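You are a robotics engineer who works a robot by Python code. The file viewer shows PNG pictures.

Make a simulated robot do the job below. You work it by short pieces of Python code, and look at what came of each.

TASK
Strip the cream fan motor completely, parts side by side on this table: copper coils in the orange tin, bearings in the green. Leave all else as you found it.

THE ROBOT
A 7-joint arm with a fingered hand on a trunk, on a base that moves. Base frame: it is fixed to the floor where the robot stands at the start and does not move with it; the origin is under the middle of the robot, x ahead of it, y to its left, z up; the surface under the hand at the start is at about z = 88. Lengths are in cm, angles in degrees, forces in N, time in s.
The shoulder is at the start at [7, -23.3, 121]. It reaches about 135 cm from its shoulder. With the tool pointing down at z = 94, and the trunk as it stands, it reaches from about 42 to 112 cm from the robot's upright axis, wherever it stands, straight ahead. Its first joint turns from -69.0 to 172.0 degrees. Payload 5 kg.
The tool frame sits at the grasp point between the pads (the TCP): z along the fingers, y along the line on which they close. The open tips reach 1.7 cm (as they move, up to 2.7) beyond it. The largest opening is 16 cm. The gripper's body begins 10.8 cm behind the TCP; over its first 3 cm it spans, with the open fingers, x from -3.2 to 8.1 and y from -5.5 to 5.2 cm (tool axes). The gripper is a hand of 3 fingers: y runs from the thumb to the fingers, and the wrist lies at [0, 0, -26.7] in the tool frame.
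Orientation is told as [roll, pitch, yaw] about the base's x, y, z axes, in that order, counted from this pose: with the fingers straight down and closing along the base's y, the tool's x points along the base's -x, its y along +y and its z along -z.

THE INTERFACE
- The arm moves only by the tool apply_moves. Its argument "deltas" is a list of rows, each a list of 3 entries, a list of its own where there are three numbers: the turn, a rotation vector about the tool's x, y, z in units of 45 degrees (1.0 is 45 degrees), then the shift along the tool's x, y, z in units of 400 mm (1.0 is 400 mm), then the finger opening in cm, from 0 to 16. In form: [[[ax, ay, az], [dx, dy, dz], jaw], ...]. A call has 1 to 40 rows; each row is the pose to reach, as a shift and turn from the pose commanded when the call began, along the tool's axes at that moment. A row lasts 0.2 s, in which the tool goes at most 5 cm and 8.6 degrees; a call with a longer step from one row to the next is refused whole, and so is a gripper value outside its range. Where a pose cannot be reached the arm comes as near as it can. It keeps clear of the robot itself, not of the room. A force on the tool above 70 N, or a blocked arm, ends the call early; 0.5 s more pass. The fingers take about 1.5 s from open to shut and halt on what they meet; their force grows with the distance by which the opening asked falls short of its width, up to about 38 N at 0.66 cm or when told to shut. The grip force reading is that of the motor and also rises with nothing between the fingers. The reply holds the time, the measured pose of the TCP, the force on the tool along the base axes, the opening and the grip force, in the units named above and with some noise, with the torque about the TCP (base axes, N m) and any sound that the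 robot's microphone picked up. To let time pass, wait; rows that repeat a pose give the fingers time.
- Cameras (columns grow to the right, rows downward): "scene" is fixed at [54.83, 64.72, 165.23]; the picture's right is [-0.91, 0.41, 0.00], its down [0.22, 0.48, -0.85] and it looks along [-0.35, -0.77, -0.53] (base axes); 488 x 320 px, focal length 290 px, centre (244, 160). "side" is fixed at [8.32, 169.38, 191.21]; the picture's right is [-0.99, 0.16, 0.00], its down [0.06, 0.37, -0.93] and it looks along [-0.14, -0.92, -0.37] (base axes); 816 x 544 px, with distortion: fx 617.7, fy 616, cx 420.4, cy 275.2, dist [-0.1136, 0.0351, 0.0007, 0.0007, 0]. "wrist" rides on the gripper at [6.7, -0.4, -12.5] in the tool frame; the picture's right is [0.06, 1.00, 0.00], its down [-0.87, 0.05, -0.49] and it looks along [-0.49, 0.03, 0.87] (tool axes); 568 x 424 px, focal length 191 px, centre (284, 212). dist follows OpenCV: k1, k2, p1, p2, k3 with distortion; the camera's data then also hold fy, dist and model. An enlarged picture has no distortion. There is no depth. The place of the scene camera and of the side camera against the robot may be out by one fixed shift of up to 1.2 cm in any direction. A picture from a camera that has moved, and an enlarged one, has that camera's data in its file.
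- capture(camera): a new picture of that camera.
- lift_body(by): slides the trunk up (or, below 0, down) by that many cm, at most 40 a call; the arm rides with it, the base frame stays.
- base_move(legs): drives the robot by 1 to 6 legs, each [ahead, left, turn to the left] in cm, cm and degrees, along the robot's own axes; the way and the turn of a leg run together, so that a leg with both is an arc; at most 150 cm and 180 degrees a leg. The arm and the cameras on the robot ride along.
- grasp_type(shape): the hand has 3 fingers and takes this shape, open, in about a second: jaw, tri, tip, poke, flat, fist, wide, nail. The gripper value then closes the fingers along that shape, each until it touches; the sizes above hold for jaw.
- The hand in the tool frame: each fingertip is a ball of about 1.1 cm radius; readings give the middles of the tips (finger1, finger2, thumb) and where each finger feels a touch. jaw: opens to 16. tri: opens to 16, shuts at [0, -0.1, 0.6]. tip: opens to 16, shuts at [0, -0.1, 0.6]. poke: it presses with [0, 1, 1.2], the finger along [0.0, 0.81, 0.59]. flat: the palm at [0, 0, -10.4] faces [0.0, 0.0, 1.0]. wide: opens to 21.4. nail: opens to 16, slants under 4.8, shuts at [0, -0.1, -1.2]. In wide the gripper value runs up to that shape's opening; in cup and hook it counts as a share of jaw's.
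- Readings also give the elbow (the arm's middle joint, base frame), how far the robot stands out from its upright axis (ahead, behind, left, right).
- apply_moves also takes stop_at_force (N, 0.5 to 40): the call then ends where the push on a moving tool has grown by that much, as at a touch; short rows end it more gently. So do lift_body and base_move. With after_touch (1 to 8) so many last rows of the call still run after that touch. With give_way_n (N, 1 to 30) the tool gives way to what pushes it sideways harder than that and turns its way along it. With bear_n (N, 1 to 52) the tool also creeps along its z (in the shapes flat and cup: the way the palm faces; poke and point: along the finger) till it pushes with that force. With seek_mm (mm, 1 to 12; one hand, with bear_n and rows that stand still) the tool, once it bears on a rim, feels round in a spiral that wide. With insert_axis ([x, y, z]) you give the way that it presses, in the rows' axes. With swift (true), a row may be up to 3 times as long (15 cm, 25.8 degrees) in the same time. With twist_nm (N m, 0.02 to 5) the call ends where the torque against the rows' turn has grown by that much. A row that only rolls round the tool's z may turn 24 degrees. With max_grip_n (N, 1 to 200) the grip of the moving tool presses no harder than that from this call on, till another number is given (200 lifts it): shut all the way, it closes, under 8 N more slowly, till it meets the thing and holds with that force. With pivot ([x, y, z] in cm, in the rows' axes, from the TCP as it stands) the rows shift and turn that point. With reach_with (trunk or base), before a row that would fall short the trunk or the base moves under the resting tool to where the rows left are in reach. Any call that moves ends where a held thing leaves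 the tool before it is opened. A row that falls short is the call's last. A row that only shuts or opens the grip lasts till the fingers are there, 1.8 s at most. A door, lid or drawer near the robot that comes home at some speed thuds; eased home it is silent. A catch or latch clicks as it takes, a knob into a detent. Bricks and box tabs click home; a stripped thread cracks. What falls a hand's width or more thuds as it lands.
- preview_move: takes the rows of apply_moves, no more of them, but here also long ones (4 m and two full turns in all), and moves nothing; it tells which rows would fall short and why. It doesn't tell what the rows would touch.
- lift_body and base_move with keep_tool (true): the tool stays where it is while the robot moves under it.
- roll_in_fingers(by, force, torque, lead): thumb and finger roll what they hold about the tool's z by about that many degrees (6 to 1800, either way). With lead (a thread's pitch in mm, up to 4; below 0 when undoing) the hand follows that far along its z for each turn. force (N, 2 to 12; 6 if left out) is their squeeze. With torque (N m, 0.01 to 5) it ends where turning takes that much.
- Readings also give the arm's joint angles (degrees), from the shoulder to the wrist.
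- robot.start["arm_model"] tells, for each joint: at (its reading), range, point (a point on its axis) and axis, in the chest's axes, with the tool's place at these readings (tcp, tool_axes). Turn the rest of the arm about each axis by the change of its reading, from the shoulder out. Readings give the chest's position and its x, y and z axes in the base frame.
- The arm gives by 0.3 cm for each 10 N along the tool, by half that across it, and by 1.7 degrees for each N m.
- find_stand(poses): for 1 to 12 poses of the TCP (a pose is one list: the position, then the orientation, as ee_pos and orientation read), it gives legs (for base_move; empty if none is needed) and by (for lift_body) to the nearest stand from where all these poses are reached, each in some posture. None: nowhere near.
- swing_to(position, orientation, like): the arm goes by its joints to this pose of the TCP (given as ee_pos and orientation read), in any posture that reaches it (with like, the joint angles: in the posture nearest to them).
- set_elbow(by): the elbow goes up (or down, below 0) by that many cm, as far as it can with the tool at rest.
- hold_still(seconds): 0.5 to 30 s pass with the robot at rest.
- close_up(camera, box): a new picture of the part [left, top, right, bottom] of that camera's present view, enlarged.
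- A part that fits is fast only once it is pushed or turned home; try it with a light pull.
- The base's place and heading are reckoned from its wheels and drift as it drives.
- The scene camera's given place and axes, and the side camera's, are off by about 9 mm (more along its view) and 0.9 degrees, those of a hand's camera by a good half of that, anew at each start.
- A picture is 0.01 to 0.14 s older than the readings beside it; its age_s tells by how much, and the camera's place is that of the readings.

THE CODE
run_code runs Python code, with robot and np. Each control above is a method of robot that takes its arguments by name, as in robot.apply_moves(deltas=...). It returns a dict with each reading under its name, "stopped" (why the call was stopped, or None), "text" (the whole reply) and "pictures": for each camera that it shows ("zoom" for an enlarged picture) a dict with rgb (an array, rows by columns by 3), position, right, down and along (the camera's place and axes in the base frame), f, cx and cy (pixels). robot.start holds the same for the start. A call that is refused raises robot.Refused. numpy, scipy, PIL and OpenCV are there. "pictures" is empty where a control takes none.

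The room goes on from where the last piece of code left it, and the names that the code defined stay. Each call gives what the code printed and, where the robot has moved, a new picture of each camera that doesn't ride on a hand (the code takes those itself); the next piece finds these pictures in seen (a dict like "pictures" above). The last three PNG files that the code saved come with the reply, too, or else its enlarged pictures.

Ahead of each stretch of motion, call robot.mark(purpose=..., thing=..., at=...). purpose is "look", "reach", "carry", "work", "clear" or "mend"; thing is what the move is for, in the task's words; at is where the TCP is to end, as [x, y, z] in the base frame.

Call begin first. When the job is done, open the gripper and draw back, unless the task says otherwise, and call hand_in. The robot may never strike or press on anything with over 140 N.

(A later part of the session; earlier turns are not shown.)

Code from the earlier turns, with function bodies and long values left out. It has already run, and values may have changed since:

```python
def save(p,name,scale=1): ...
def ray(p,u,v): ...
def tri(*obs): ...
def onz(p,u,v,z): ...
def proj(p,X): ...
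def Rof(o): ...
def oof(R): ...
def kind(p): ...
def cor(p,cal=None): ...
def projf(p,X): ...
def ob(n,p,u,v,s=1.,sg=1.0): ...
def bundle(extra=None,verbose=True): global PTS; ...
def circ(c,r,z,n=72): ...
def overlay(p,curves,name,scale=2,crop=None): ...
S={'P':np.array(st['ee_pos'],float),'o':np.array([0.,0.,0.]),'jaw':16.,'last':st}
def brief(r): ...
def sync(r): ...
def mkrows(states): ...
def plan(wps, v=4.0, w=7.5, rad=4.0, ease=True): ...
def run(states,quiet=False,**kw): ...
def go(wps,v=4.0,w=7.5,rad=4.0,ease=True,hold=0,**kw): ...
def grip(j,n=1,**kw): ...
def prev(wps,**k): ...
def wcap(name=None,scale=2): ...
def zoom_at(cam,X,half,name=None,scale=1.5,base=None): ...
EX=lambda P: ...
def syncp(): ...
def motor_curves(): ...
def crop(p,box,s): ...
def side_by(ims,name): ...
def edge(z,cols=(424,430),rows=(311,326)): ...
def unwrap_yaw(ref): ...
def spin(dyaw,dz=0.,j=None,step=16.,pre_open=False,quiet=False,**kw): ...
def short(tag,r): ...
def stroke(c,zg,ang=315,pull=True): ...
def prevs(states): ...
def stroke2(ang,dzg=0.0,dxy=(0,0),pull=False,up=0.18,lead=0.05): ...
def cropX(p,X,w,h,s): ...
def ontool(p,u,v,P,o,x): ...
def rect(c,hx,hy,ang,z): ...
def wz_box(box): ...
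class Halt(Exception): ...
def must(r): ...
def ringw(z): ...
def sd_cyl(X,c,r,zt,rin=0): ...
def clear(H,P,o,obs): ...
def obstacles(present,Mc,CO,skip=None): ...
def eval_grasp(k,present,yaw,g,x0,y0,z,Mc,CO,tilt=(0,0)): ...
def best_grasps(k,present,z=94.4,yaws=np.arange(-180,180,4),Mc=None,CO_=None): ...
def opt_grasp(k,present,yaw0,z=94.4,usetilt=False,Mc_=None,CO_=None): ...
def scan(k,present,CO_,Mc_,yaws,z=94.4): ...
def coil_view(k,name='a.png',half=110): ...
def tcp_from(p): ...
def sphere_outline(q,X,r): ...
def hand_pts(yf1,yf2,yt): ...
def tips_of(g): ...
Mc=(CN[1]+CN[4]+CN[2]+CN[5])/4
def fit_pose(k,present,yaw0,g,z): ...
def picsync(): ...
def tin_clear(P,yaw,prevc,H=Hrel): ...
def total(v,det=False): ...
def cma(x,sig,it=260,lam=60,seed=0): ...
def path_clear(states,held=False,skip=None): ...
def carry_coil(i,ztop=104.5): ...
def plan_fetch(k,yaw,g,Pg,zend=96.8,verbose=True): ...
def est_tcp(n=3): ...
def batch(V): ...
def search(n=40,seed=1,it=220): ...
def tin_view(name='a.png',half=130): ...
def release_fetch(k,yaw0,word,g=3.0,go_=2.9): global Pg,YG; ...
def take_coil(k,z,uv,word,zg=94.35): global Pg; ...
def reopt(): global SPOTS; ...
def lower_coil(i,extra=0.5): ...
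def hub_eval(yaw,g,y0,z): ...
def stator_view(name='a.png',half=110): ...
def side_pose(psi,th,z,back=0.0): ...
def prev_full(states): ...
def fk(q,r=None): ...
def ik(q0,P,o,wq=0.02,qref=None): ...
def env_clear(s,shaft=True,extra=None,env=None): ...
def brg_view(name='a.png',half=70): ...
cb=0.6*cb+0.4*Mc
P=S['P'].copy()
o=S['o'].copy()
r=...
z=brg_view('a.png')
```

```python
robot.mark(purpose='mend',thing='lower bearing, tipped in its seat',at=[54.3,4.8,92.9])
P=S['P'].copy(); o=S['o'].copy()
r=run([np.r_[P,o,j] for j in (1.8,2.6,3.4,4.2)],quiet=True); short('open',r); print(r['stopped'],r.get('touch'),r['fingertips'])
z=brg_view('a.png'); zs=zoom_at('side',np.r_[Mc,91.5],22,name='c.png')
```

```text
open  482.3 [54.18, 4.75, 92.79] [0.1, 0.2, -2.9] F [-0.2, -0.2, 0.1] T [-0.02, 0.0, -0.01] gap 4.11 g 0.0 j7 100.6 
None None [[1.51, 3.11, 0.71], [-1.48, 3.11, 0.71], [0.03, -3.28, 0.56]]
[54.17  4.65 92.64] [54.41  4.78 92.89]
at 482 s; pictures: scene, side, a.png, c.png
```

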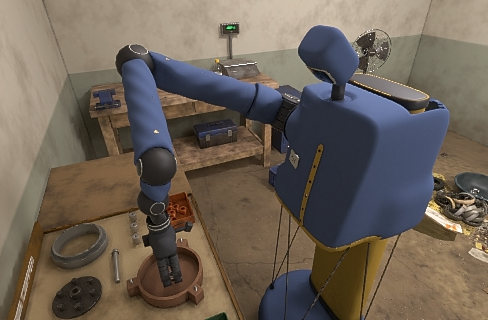

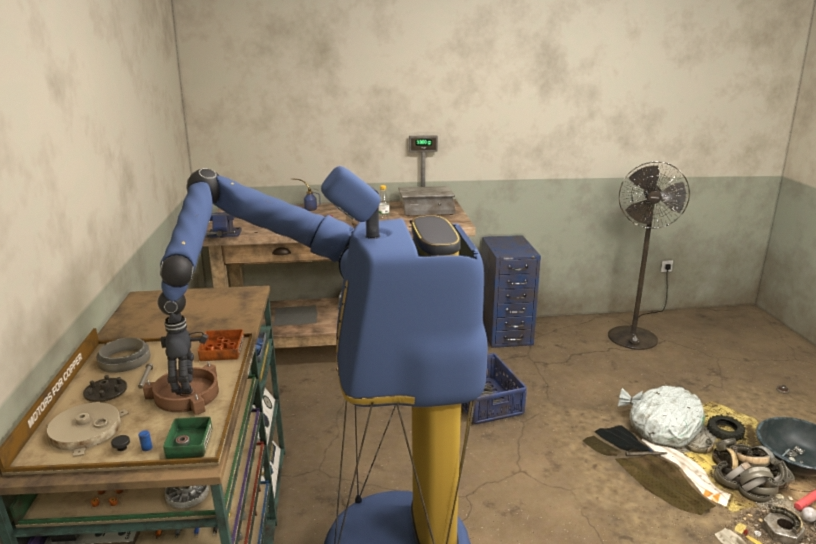

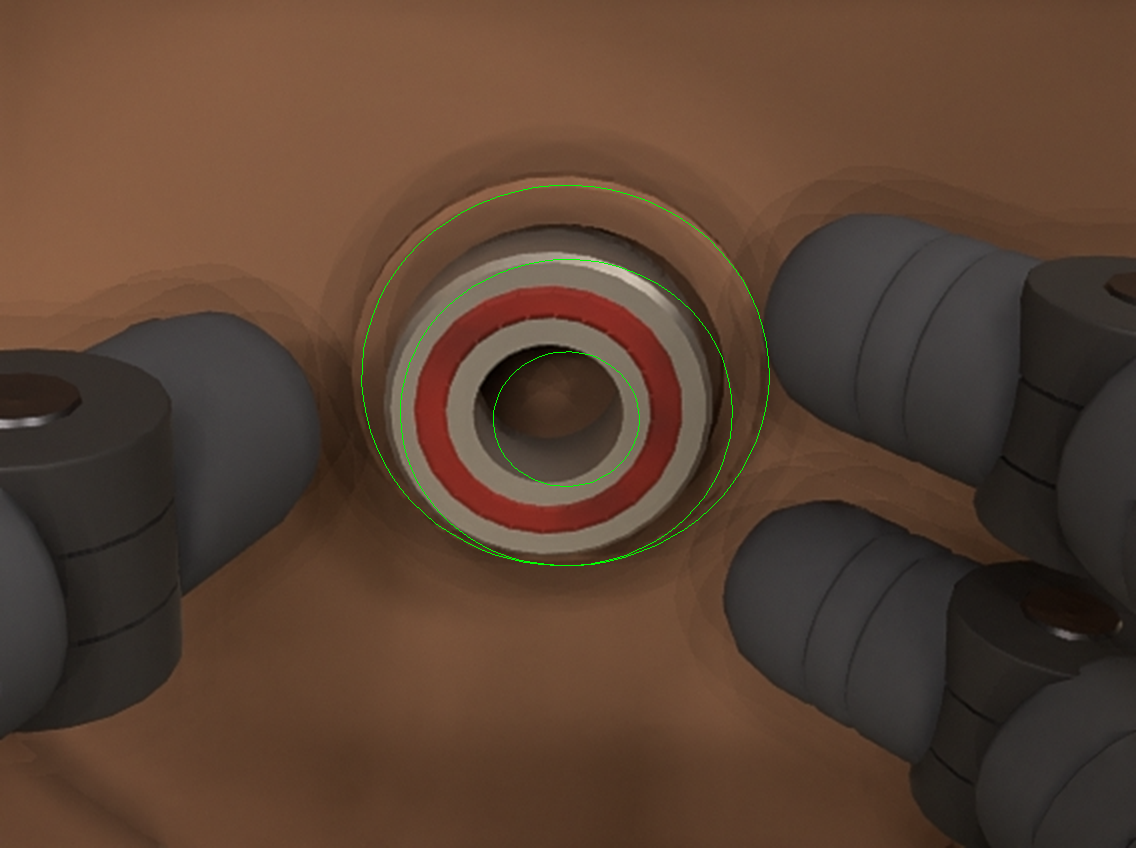

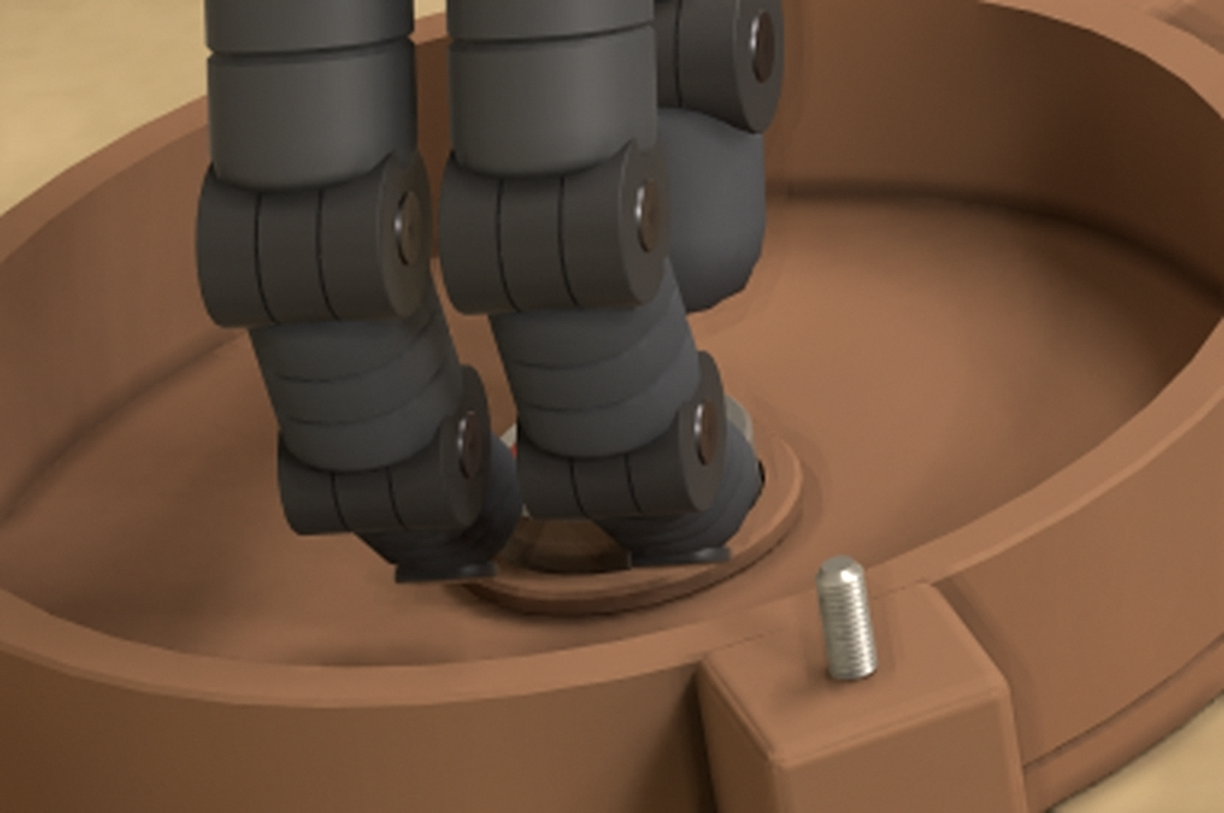

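```python
w=wcap(); Pn,Rn=tcp_from(w); z=zoom_at('wrist',np.r_[Mc,91],70,base=w)
rgb=np.asarray(z['rgb']).astype(int); m=(rgb[...,0]>90)&(rgb[...,0]>2.2*rgb[...,1])&(rgb[...,0]>2.4*rgb[...,2])
import cv2
def red_centre(z,zt):
    rgb=np.asarray(z['rgb']).astype(int); m=((rgb[...,0]>70)&(rgb[...,0]>2.2*rgb[...,1])&(rgb[...,0]>2.4*rgb[...,2])).astype(np.uint8)
    n,lab,st_,_=cv2.connectedComponentsWithStats(m); i=1+st_[1:,4].argmax(); cs_,_=cv2.findContours((lab==i).astype(np.uint8),cv2.RETR_EXTERNAL,cv2.CHAIN_APPROX_NONE)
    pts=np.array([onz(cor(z),u+.5,v+.5,zt)[:2] for u,v in cs_[0][::4,0]]); A_=np.c_[2*pts,np.ones(len(pts))]; c=np.linalg.lstsq(A_,(pts**2).sum(1),rcond=None)[0]
    return c[:2],np.sqrt(c[2]+c[:2]@c[:2])
c,rr=red_centre(z,Pn[2]-1.9); rel=Rn.T@(np.r_[c,Pn[2]-1.9]-Pn); print(c,rr,rel.round(2))
# want the bearing at tool x=0,y=+0.12 (at z=0.75)
oN=np.array([2.0,0,-3.0]); Rw=Rof(oN)
cS=S['P']+Rof(S['o'])@rel
T=cS-Rw@np.array([0,0.12,0.75]); print(T,S['P'])
robot.mark(purpose='mend',thing='lower bearing, gripped anew',at=T.round(1).tolist())
r=go([dict(p=np.r_[T[:2],92.4],o=oN,r=0.2),dict(z=91.0)],v=0.35,stop_at_force=3,quiet=True); short('down',r); print(r['stopped'],r.get('touch'),r['fingertips'])
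z=brg_view('a.png')
```

```text
[54.31389176  4.74386741] 1.3964471517563992 [-0.14  0.1   1.9 ]
[54.54280624  4.73323768 91.73543438] [54.41  4.78 92.89]
down stop 483.8 [54.23, 4.75, 91.64] [2.0, 0.1, -3.2] F [0.2, -0.3, 2.2] T [-0.07, 0.03, 0.0] gap 4.17 g 0.1 j7 100.5 
stopped in row 5: the force on the tool changed by as much as was asked; the commanded pose now lies on the row's line, as far along as the tool got [None, None, [-0.16, -3.73, 1.85]] [[1.51, 3.11, 0.71], [-1.48, 3.11, 0.71], [0.03, -3.28, 0.56]]
[54.36  4.67 91.74] [54.23  4.75 91.64]
at 484 s; pictures: scene, side, a.png
```

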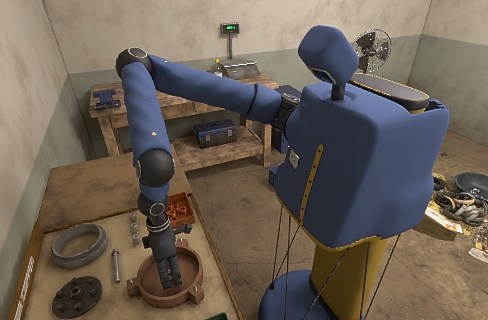

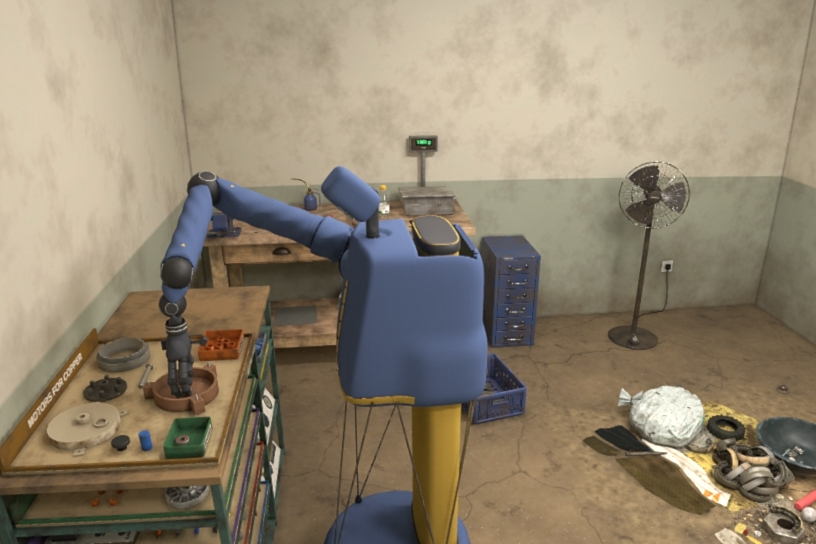

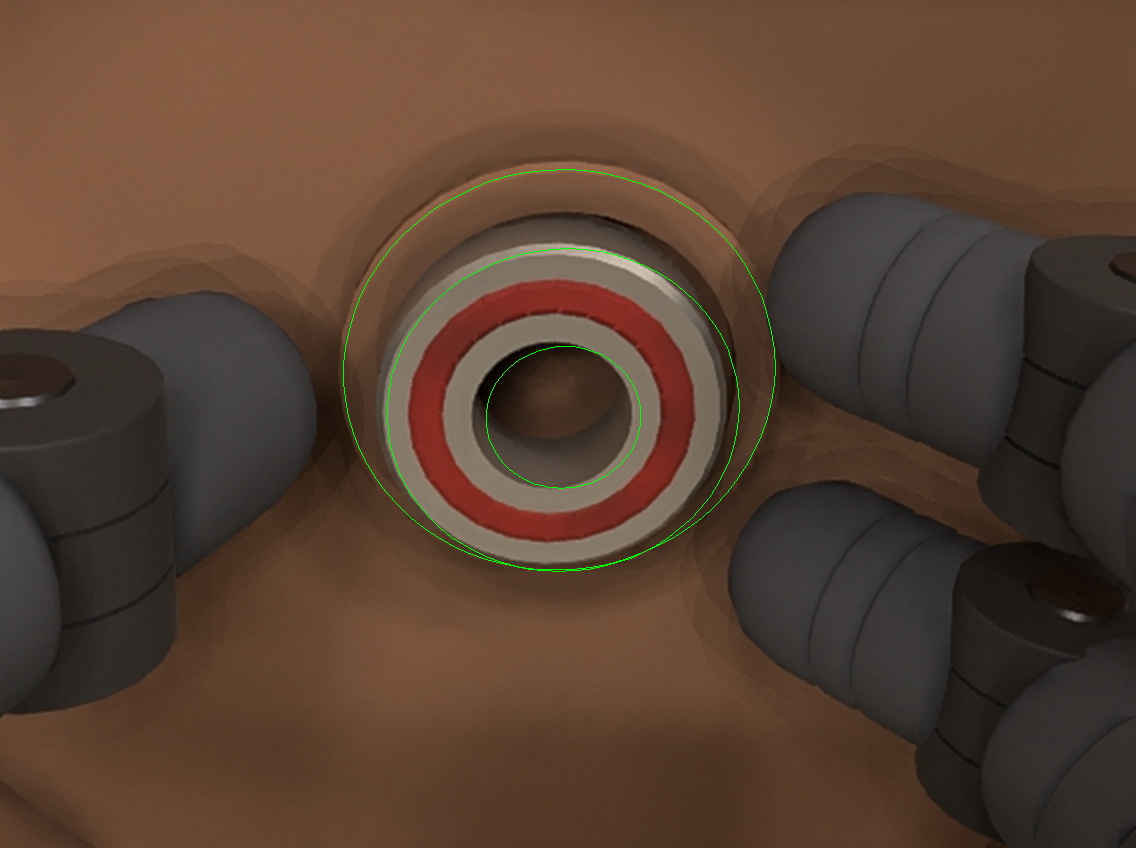

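```python
P=S['P']+[0,0,-0.04]; o=S['o'].copy()
r=run([np.r_[P,o,0]]*4,max_grip_n=9,quiet=True); short('grip',r); print(r['stopped'],r.get('touch'),r['fingertips'])
z=brg_view('a.png'); zs=zoom_at('side',np.r_[Mc,91.5],22,name='c.png')
```

```text
grip  485.6 [54.37, 4.94, 91.78] [2.2, 0.0, -3.1] F [-1.3, 3.2, 1.1] T [0.05, 0.01, 0.0] gap 2.49 g 8.7 j7 100.5 
None [[1.12, 1.66, 1.23], [-0.9, 1.96, 1.27], [-0.14, -1.59, 0.78]] [[1.51, 2.3, 0.64], [-1.49, 2.33, 0.72], [0.03, -2.52, 0.51]]
[54.37  4.9  91.77] [54.23  4.75 91.6 ]
at 486 s; pictures: scene, side, a.png, c.png
```

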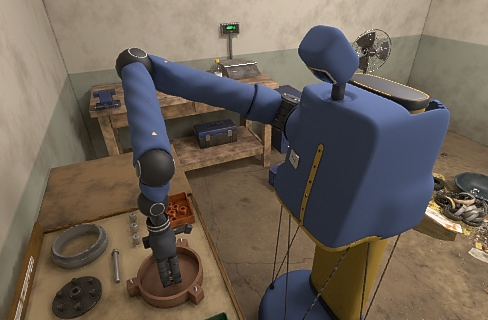

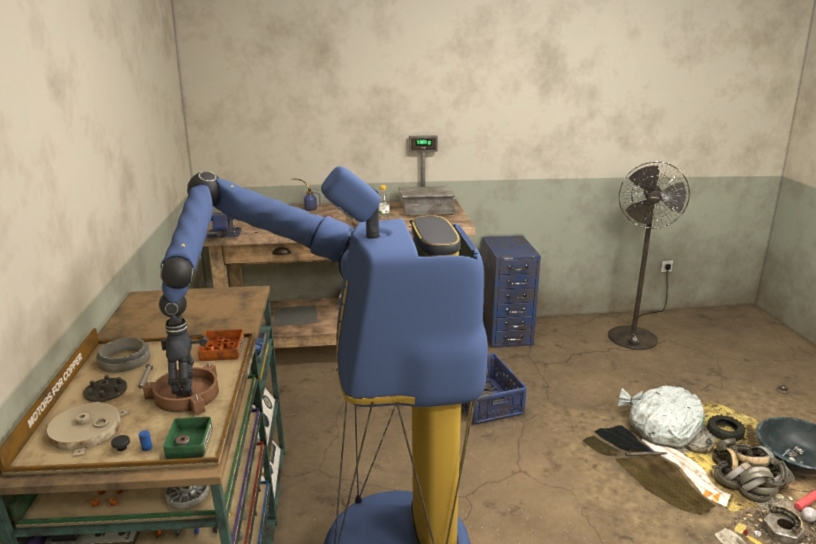

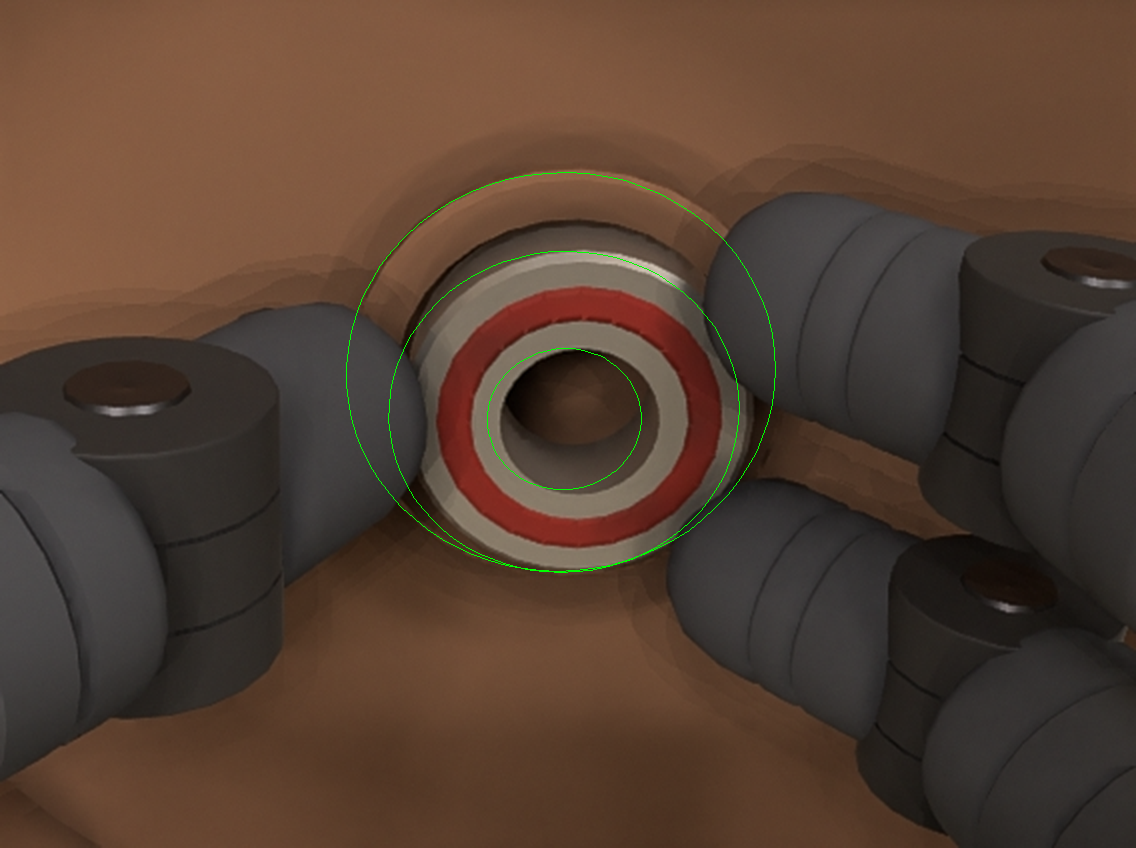

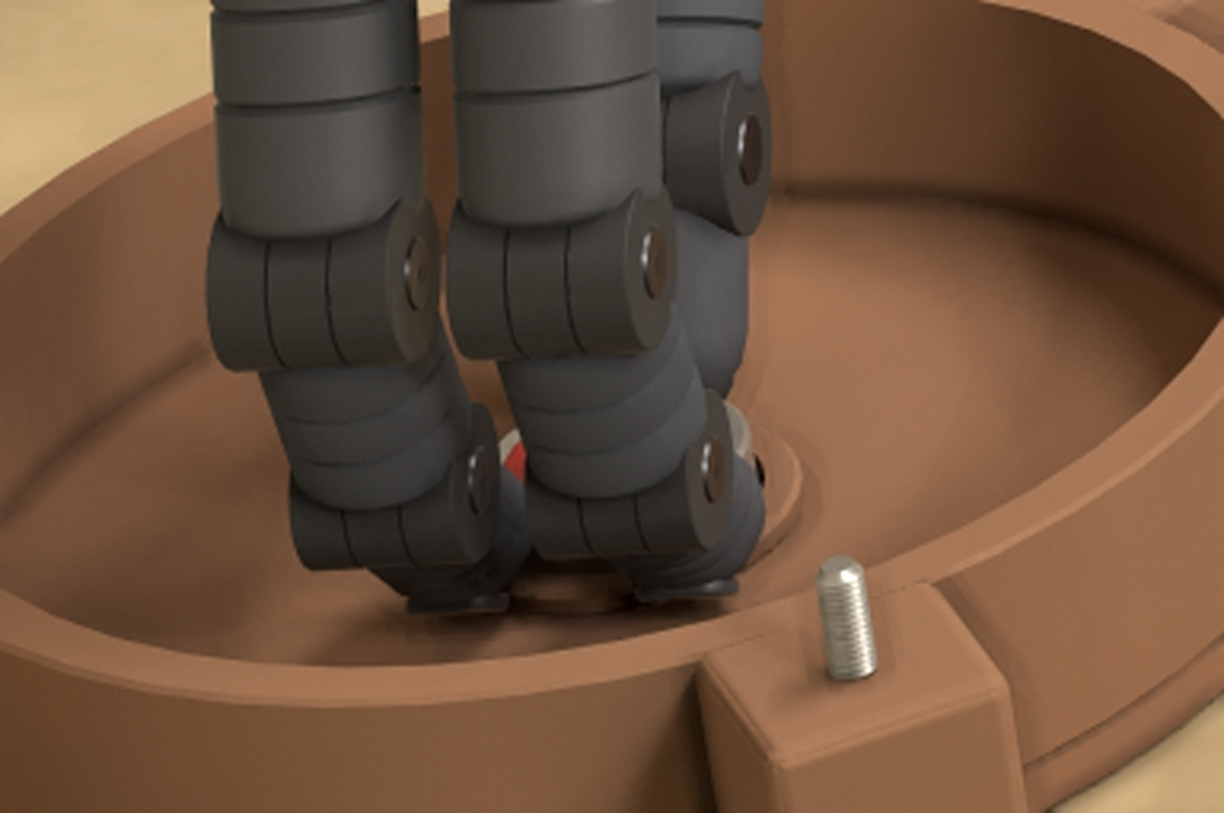

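```python
robot.mark(purpose='work',thing='lower bearing out of its seat',at=[54.3,4.9,92.7])
P=S['P'].copy(); o=S['o'].copy()
r=run([np.r_[P+[0.03,0.1,0.3],o,0],np.r_[P+[0.05,0.15,0.7],o,0],np.r_[P+[0.05,0.15,1.1],o,0]],quiet=True); short('lift',r); print(r['stopped'],r.get('touch'),r['fingertips'])
z=brg_view('a.png'); zs=zoom_at('side',np.r_[Mc,91.5],22,name='c.png')
```

```text
lift  486.7 [54.57, 4.94, 92.89] [2.0, 0.2, -3.2] F [0.0, 0.3, 0.5] T [-0.04, 0.01, 0.0] gap 2.24 g 9.0 j7 100.5 
None [[1.0, 1.78, 1.7], [-0.96, 1.64, 1.73], [0.04, -1.24, 0.74]] [[1.49, 1.99, 0.63], [-1.57, 1.9, 0.61], [0.01, -2.27, 0.36]]
[54.46  4.78 92.74] [54.28  4.9  92.7 ]
at 487 s; pictures: scene, side, a.png, c.png
```

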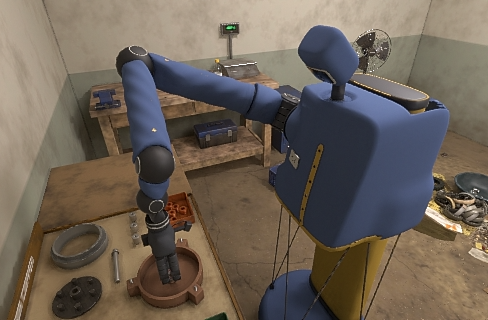

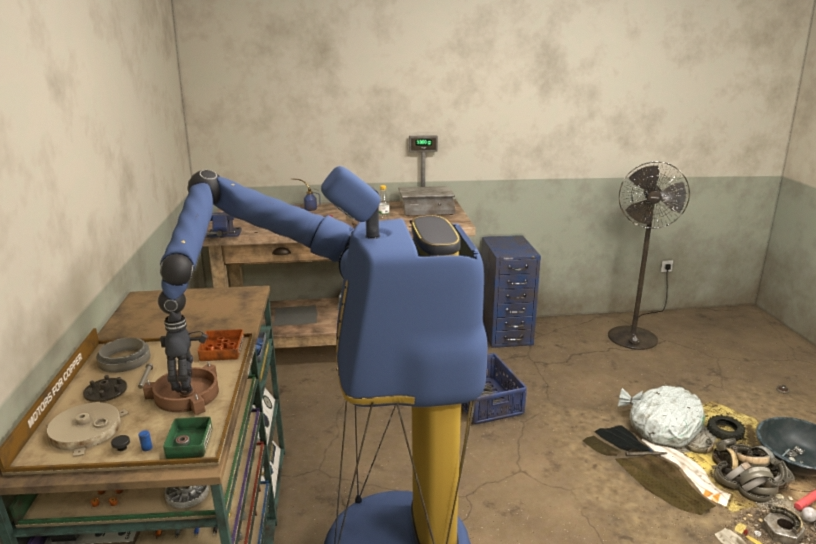

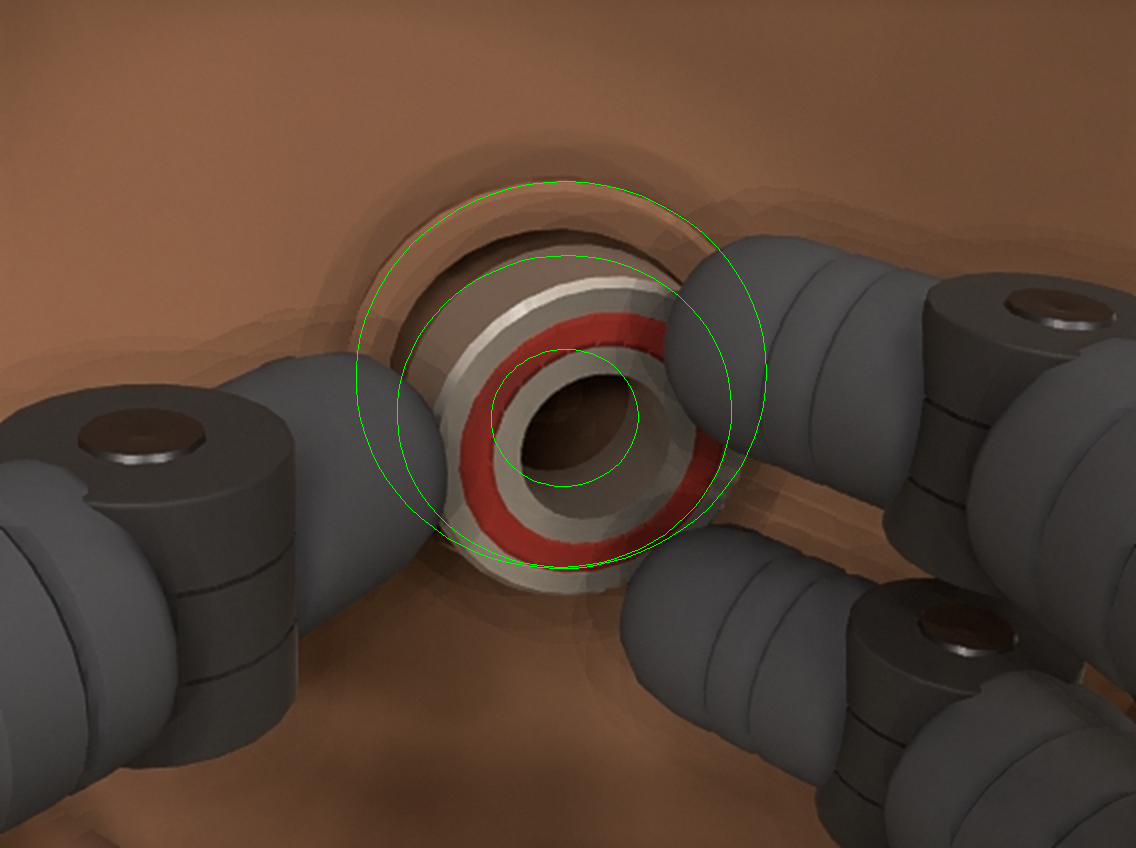

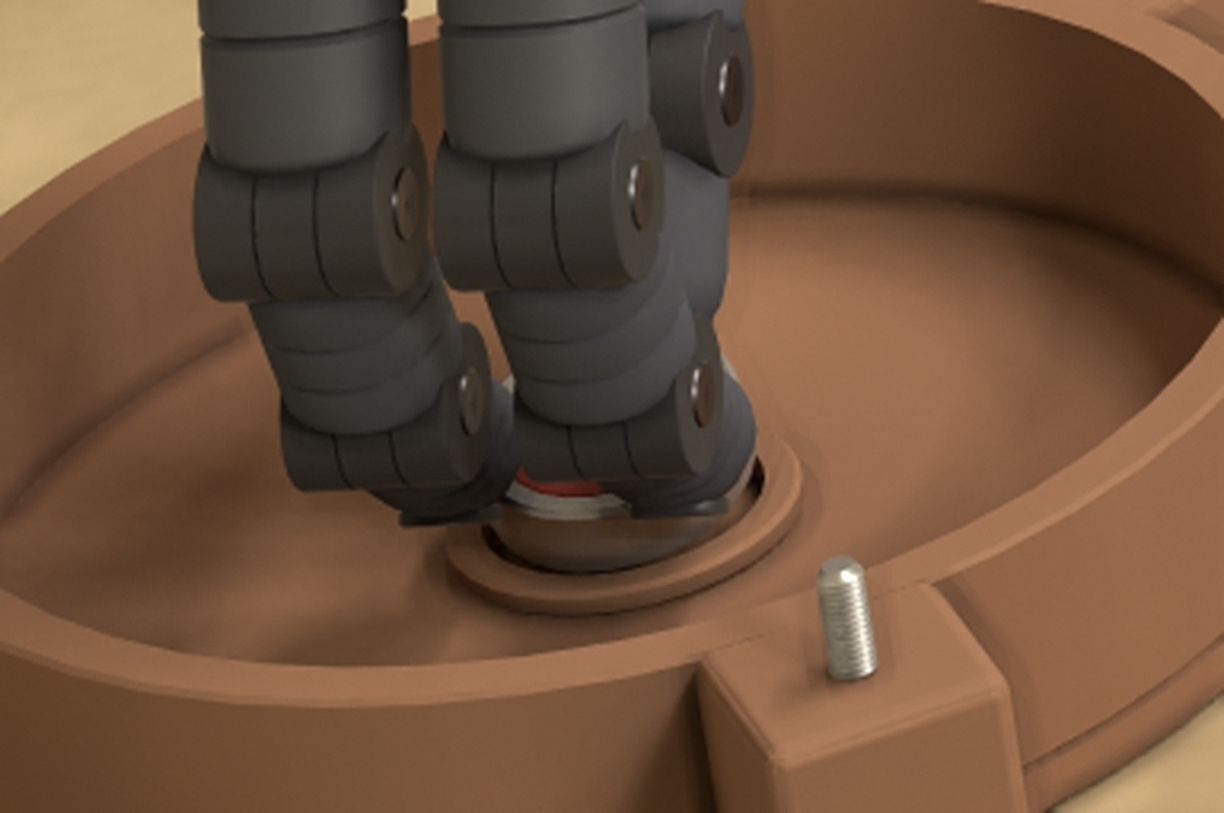

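```python
z=brg_view('a.png'); zs=zoom_at('side',np.r_[Mc,91.0],14,name='c.png',scale=1.2); zc=zoom_at('scene',np.r_[Mc,91.5],16,name='b.png',scale=2)
print(S)
```

```text
[54.46  4.78 92.74] [54.28  4.9  92.7 ]
{'P': array([54.28,  4.9 , 92.7 ]), 'o': array([ 2. ,  0.1, -3.2]), 'jaw': 0.0, 'last': {'stopped': None, 'text': "clock: 486.7\nee_pos: [54.57, 4.94, 92.89]\norientation: [2.0, 0.2, -3.2]\ncontact_force: [0.0, 0.3, 0.5]\ntorque: [-0.04, 0.01, 0.0]\nfinger_gap: 2.24\ngrasp_force: 9.0\nshape: jaw\nfingertips: [[1.49, 1.99, 0.63], [-1.57, 1.9, 0.61], [0.01, -2.27, 0.36]]\ntouch: [[1.0, 1.78, 1.7], [-0.96, 1.64, 1.73], [0.04, -1.24, 0.74]]\njoint angles: [114.5, 17.3, -109.9, 115.3, -67.1, 15.6, 100.5]\nelbow: [48.49, -36.92, 142.55]\njoints allow a turn about the tool's z of: [70.0, -280.0]\ntrunk travel left (down, up): [-59.9, 34.1]\nrobot x, y, heading: [-8.95, 0.22, 0.0]\nstands out: [68.5, 28.0, 28.0, 45.2]\nchest position: [-8.46, -0.2, 120.81]\nchest axes: [[1.0, -0.0003, -0.0047], [0.0003, 1.0, 0.0023], [0.0047, -0.0023, 1.0]]", 'clock': 486.7, 'ee_pos': [54.57, 4.94, 92.89], 'orientation': [2.0, 0.2, -3.2], 'contact_force': [0.0, 0.3, 0.5], 'torque': [-0.04, 0.01, 0.0], 'finger_gap': 2.24, 'grasp_force': 9.0, 'shape': 'jaw', 'fingertips': [[1.49, 1.99, 0.63], [-1.57, 1.9, 0.61], [0.01, -2.27, 0.36]], 'touch': [[1.0, 1.78, 1.7], [-0.96, 1.64, 1.73], [0.04, -1.24, 0.74]], 'joint angles': [114.5, 17.3, -109.9, 115.3, -67.1, 15.6, 100.5], 'elbow': [48.49, -36.92, 142.55], "joints allow a turn about the tool's z of": [70.0, -280.0], 'trunk travel left (down, up)': [-59.9, 34.1], 'robot x, y, heading': [-8.95, 0.22, 0.0], 'stands out': [68.5, 28.0, 28.0, 45.2], 'chest position': [-8.46, -0.2, 120.81], 'chest axes': [[1.0, -0.0003, -0.0047], [0.0003, 1.0, 0.0023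], [0.0047, -0.0023, 1.0]], 'pictures': {}}}
at 487 s; pictures: a.png, c.png, b.png
```

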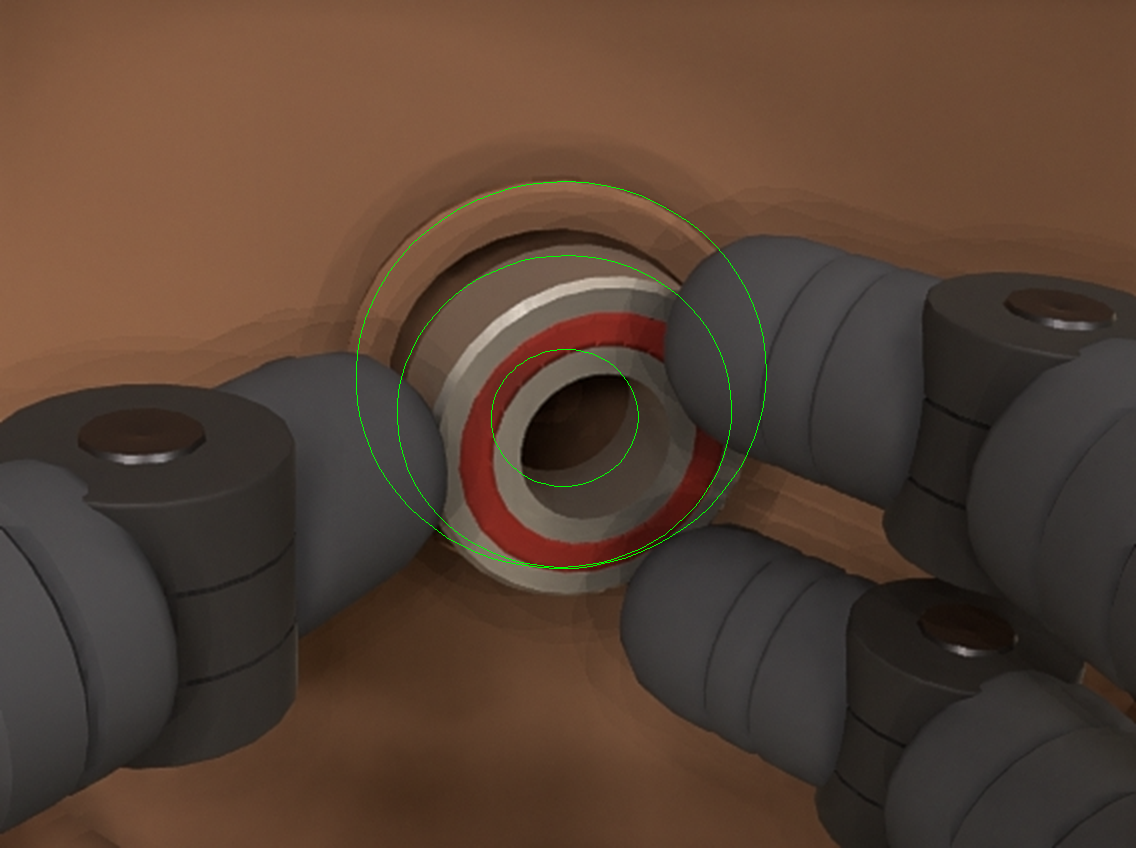

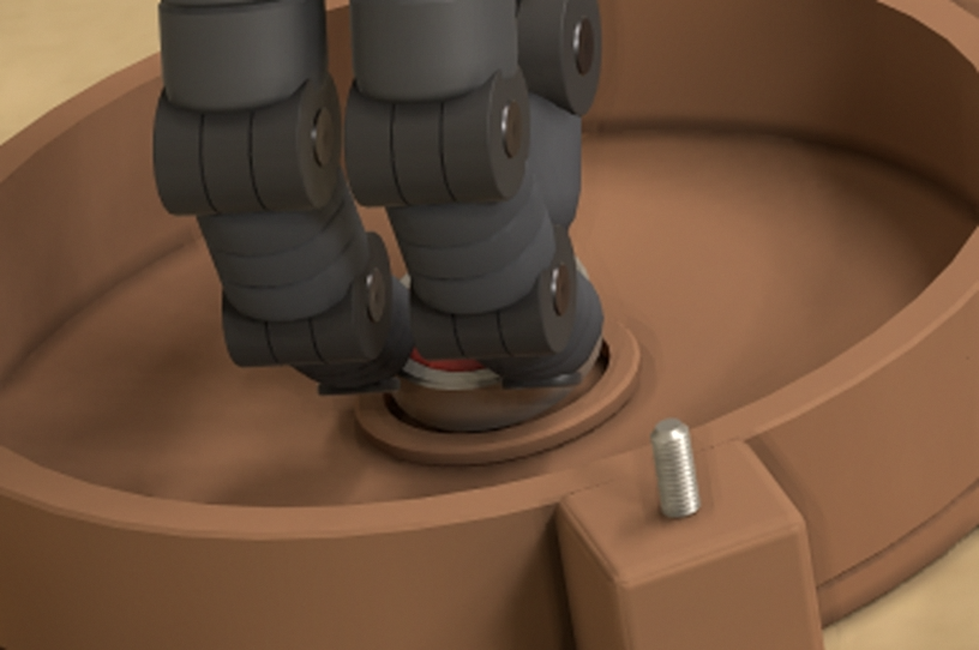

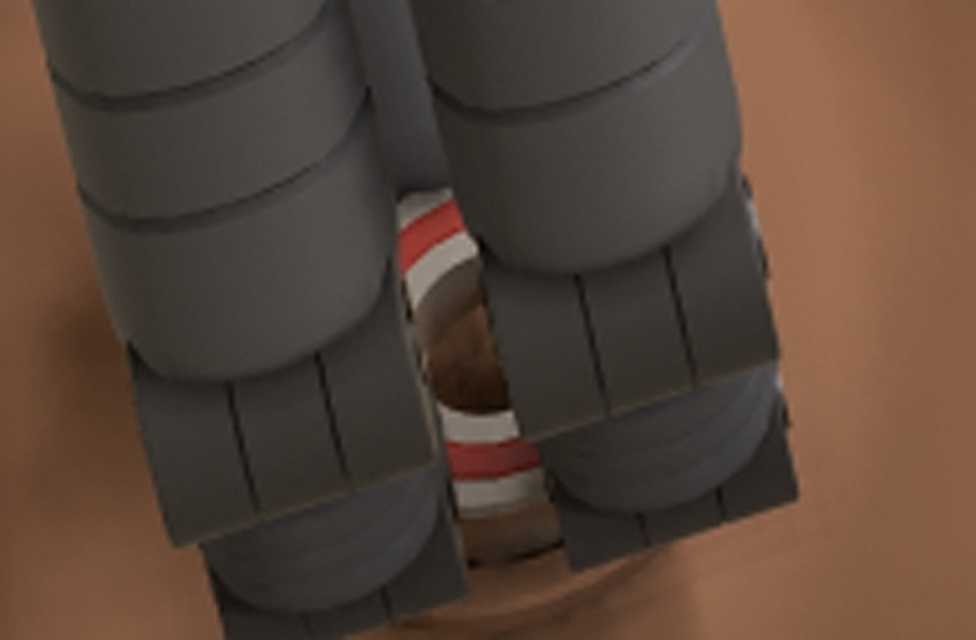

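```python
dv=np.array([-0.47,-0.88,0])*1.45
robot.mark(purpose='mend',thing='lower bearing, slid onto the lip of its seat',at=(S['P']+dv).round(1).tolist())
P=S['P'].copy(); o=S['o'].copy()
r=run([np.r_[P+dv*t,o,0] for t in(0.25,0.6,0.87,1)],stop_at_force=8,quiet=True); short('slide',r); print(r['stopped'],r.get('touch'),r['fingertips'])
z=brg_view('a.png'); zs=zoom_at('side',np.r_[Mc,91.0],16,name='c.png',scale=1.2); zc=zoom_at('scene',np.r_[Mc,91.5],18,name='b.png',scale=2)
```

```text
slide  488.1 [53.76, 3.49, 93.01] [2.0, 0.2, -3.2] F [0.6, 0.3, 0.2] T [0.0, 0.02, -0.02] gap 2.24 g 9.0 j7 100.6 
None [[0.98, 1.82, 1.73], [-1.06, 1.64, 1.67], [0.03, -1.19, 0.67]] [[1.49, 1.99, 0.63], [-1.57, 1.9, 0.61], [0.01, -2.27, 0.36]]
[53.78  3.47 92.92] [53.6   3.62 92.7 ]
at 488 s; pictures: scene, side, a.png, c.png, b.png
```

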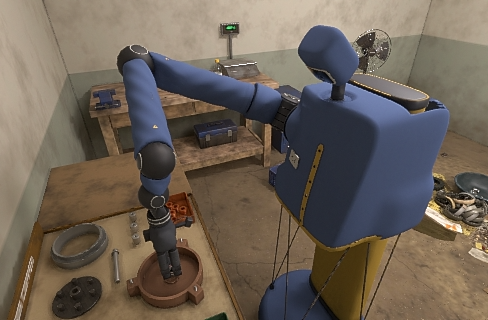

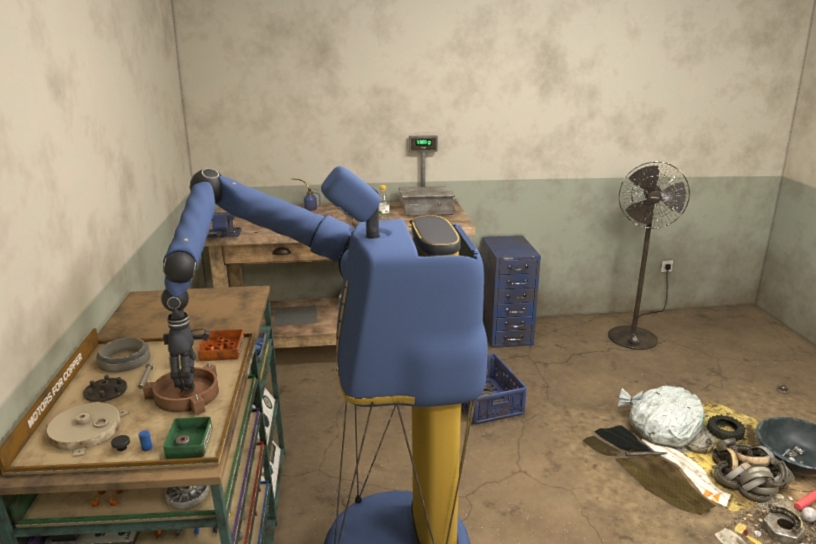

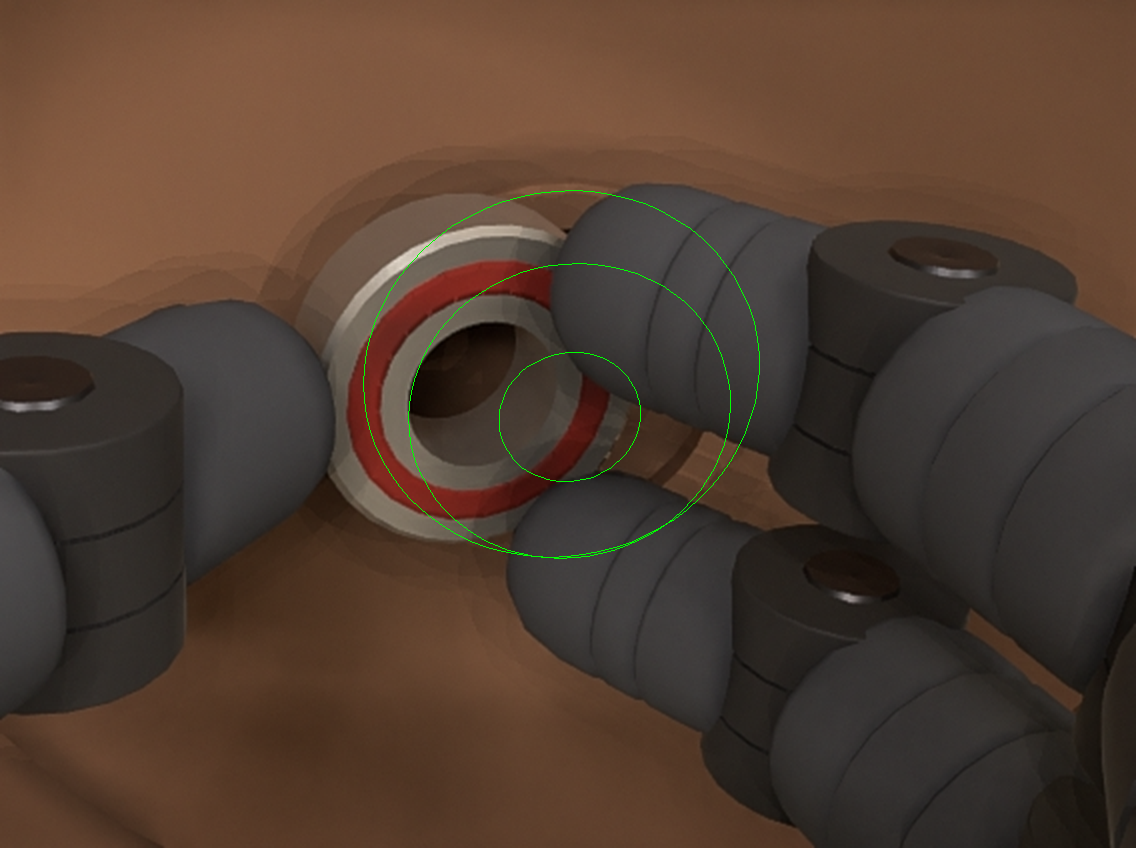

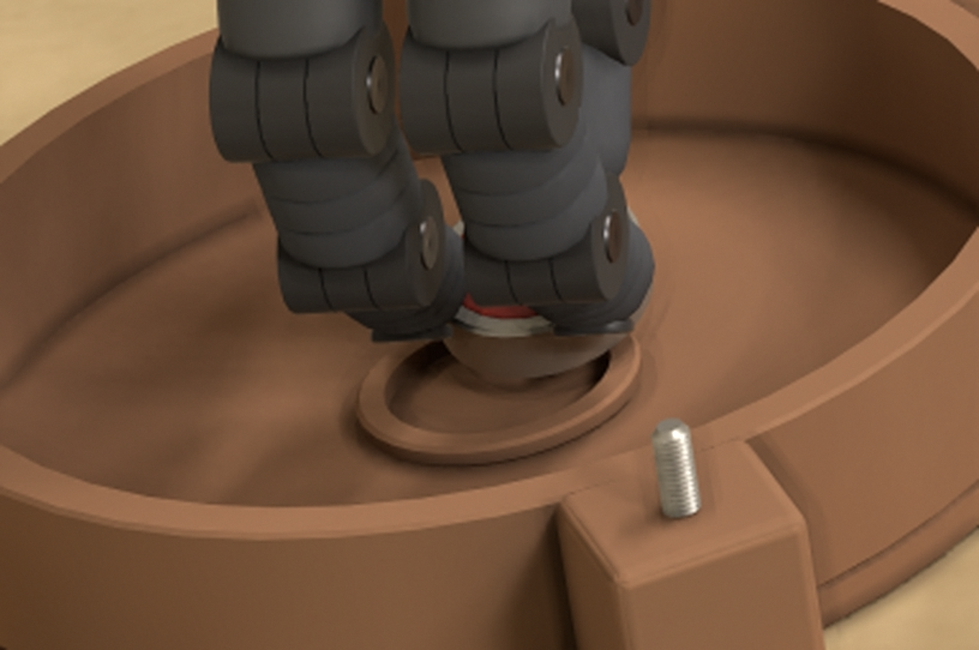

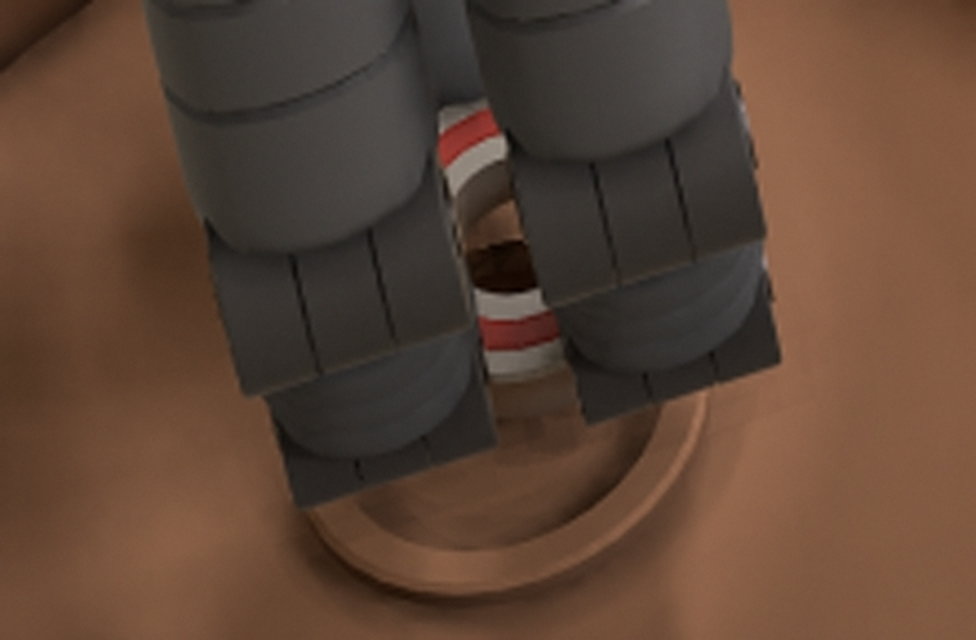

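```python
def hand_zoom(name=None):
    z=robot.close_up(camera='wrist',box=[238,160,338,235])['pictures']['zoom']
    if name: save(z,name,1.5)
    return z
h0=hand_zoom('b.png')
robot.mark(purpose='work',thing='lower bearing out of the housing',at=[53.7,3.6,94.9])
r=go([dict(z=94.9)],v=0.7,quiet=True); short('lift',r); print(r['stopped'],r.get('touch'),r['fingertips'])
h1=hand_zoom('a.png')
def redmask(z):
    rgb=np.asarray(z['rgb']).astype(int); return (rgb[...,0]>55)&(rgb[...,0]>2.2*rgb[...,1])&(rgb[...,0]>2.4*rgb[...,2])
for h in(h0,h1): m=redmask(h); print(m.sum(),np.argwhere(m).mean(0).round(1))
zs=zoom_at('side',np.r_[Mc,92.0],22,name='c.png',scale=1.2)
```

```text
lift  489.4 [53.92, 3.64, 95.12] [2.0, 0.2, -3.2] F [0.7, 0.0, -1.2] T [-0.02, -0.01, 0.02] gap 2.24 g 8.7 j7 100.5 
None [[0.97, 1.81, 1.72], [-1.01, 1.58, 1.67], [-0.03, -1.22, 0.76]] [[1.49, 1.99, 0.63], [-1.57, 1.9, 0.61], [0.01, -2.27, 0.36]]
8691 [187.  273.3]
8732 [187.1 273.5]
at 489 s; pictures: scene, side, b.png, a.png, c.png
```

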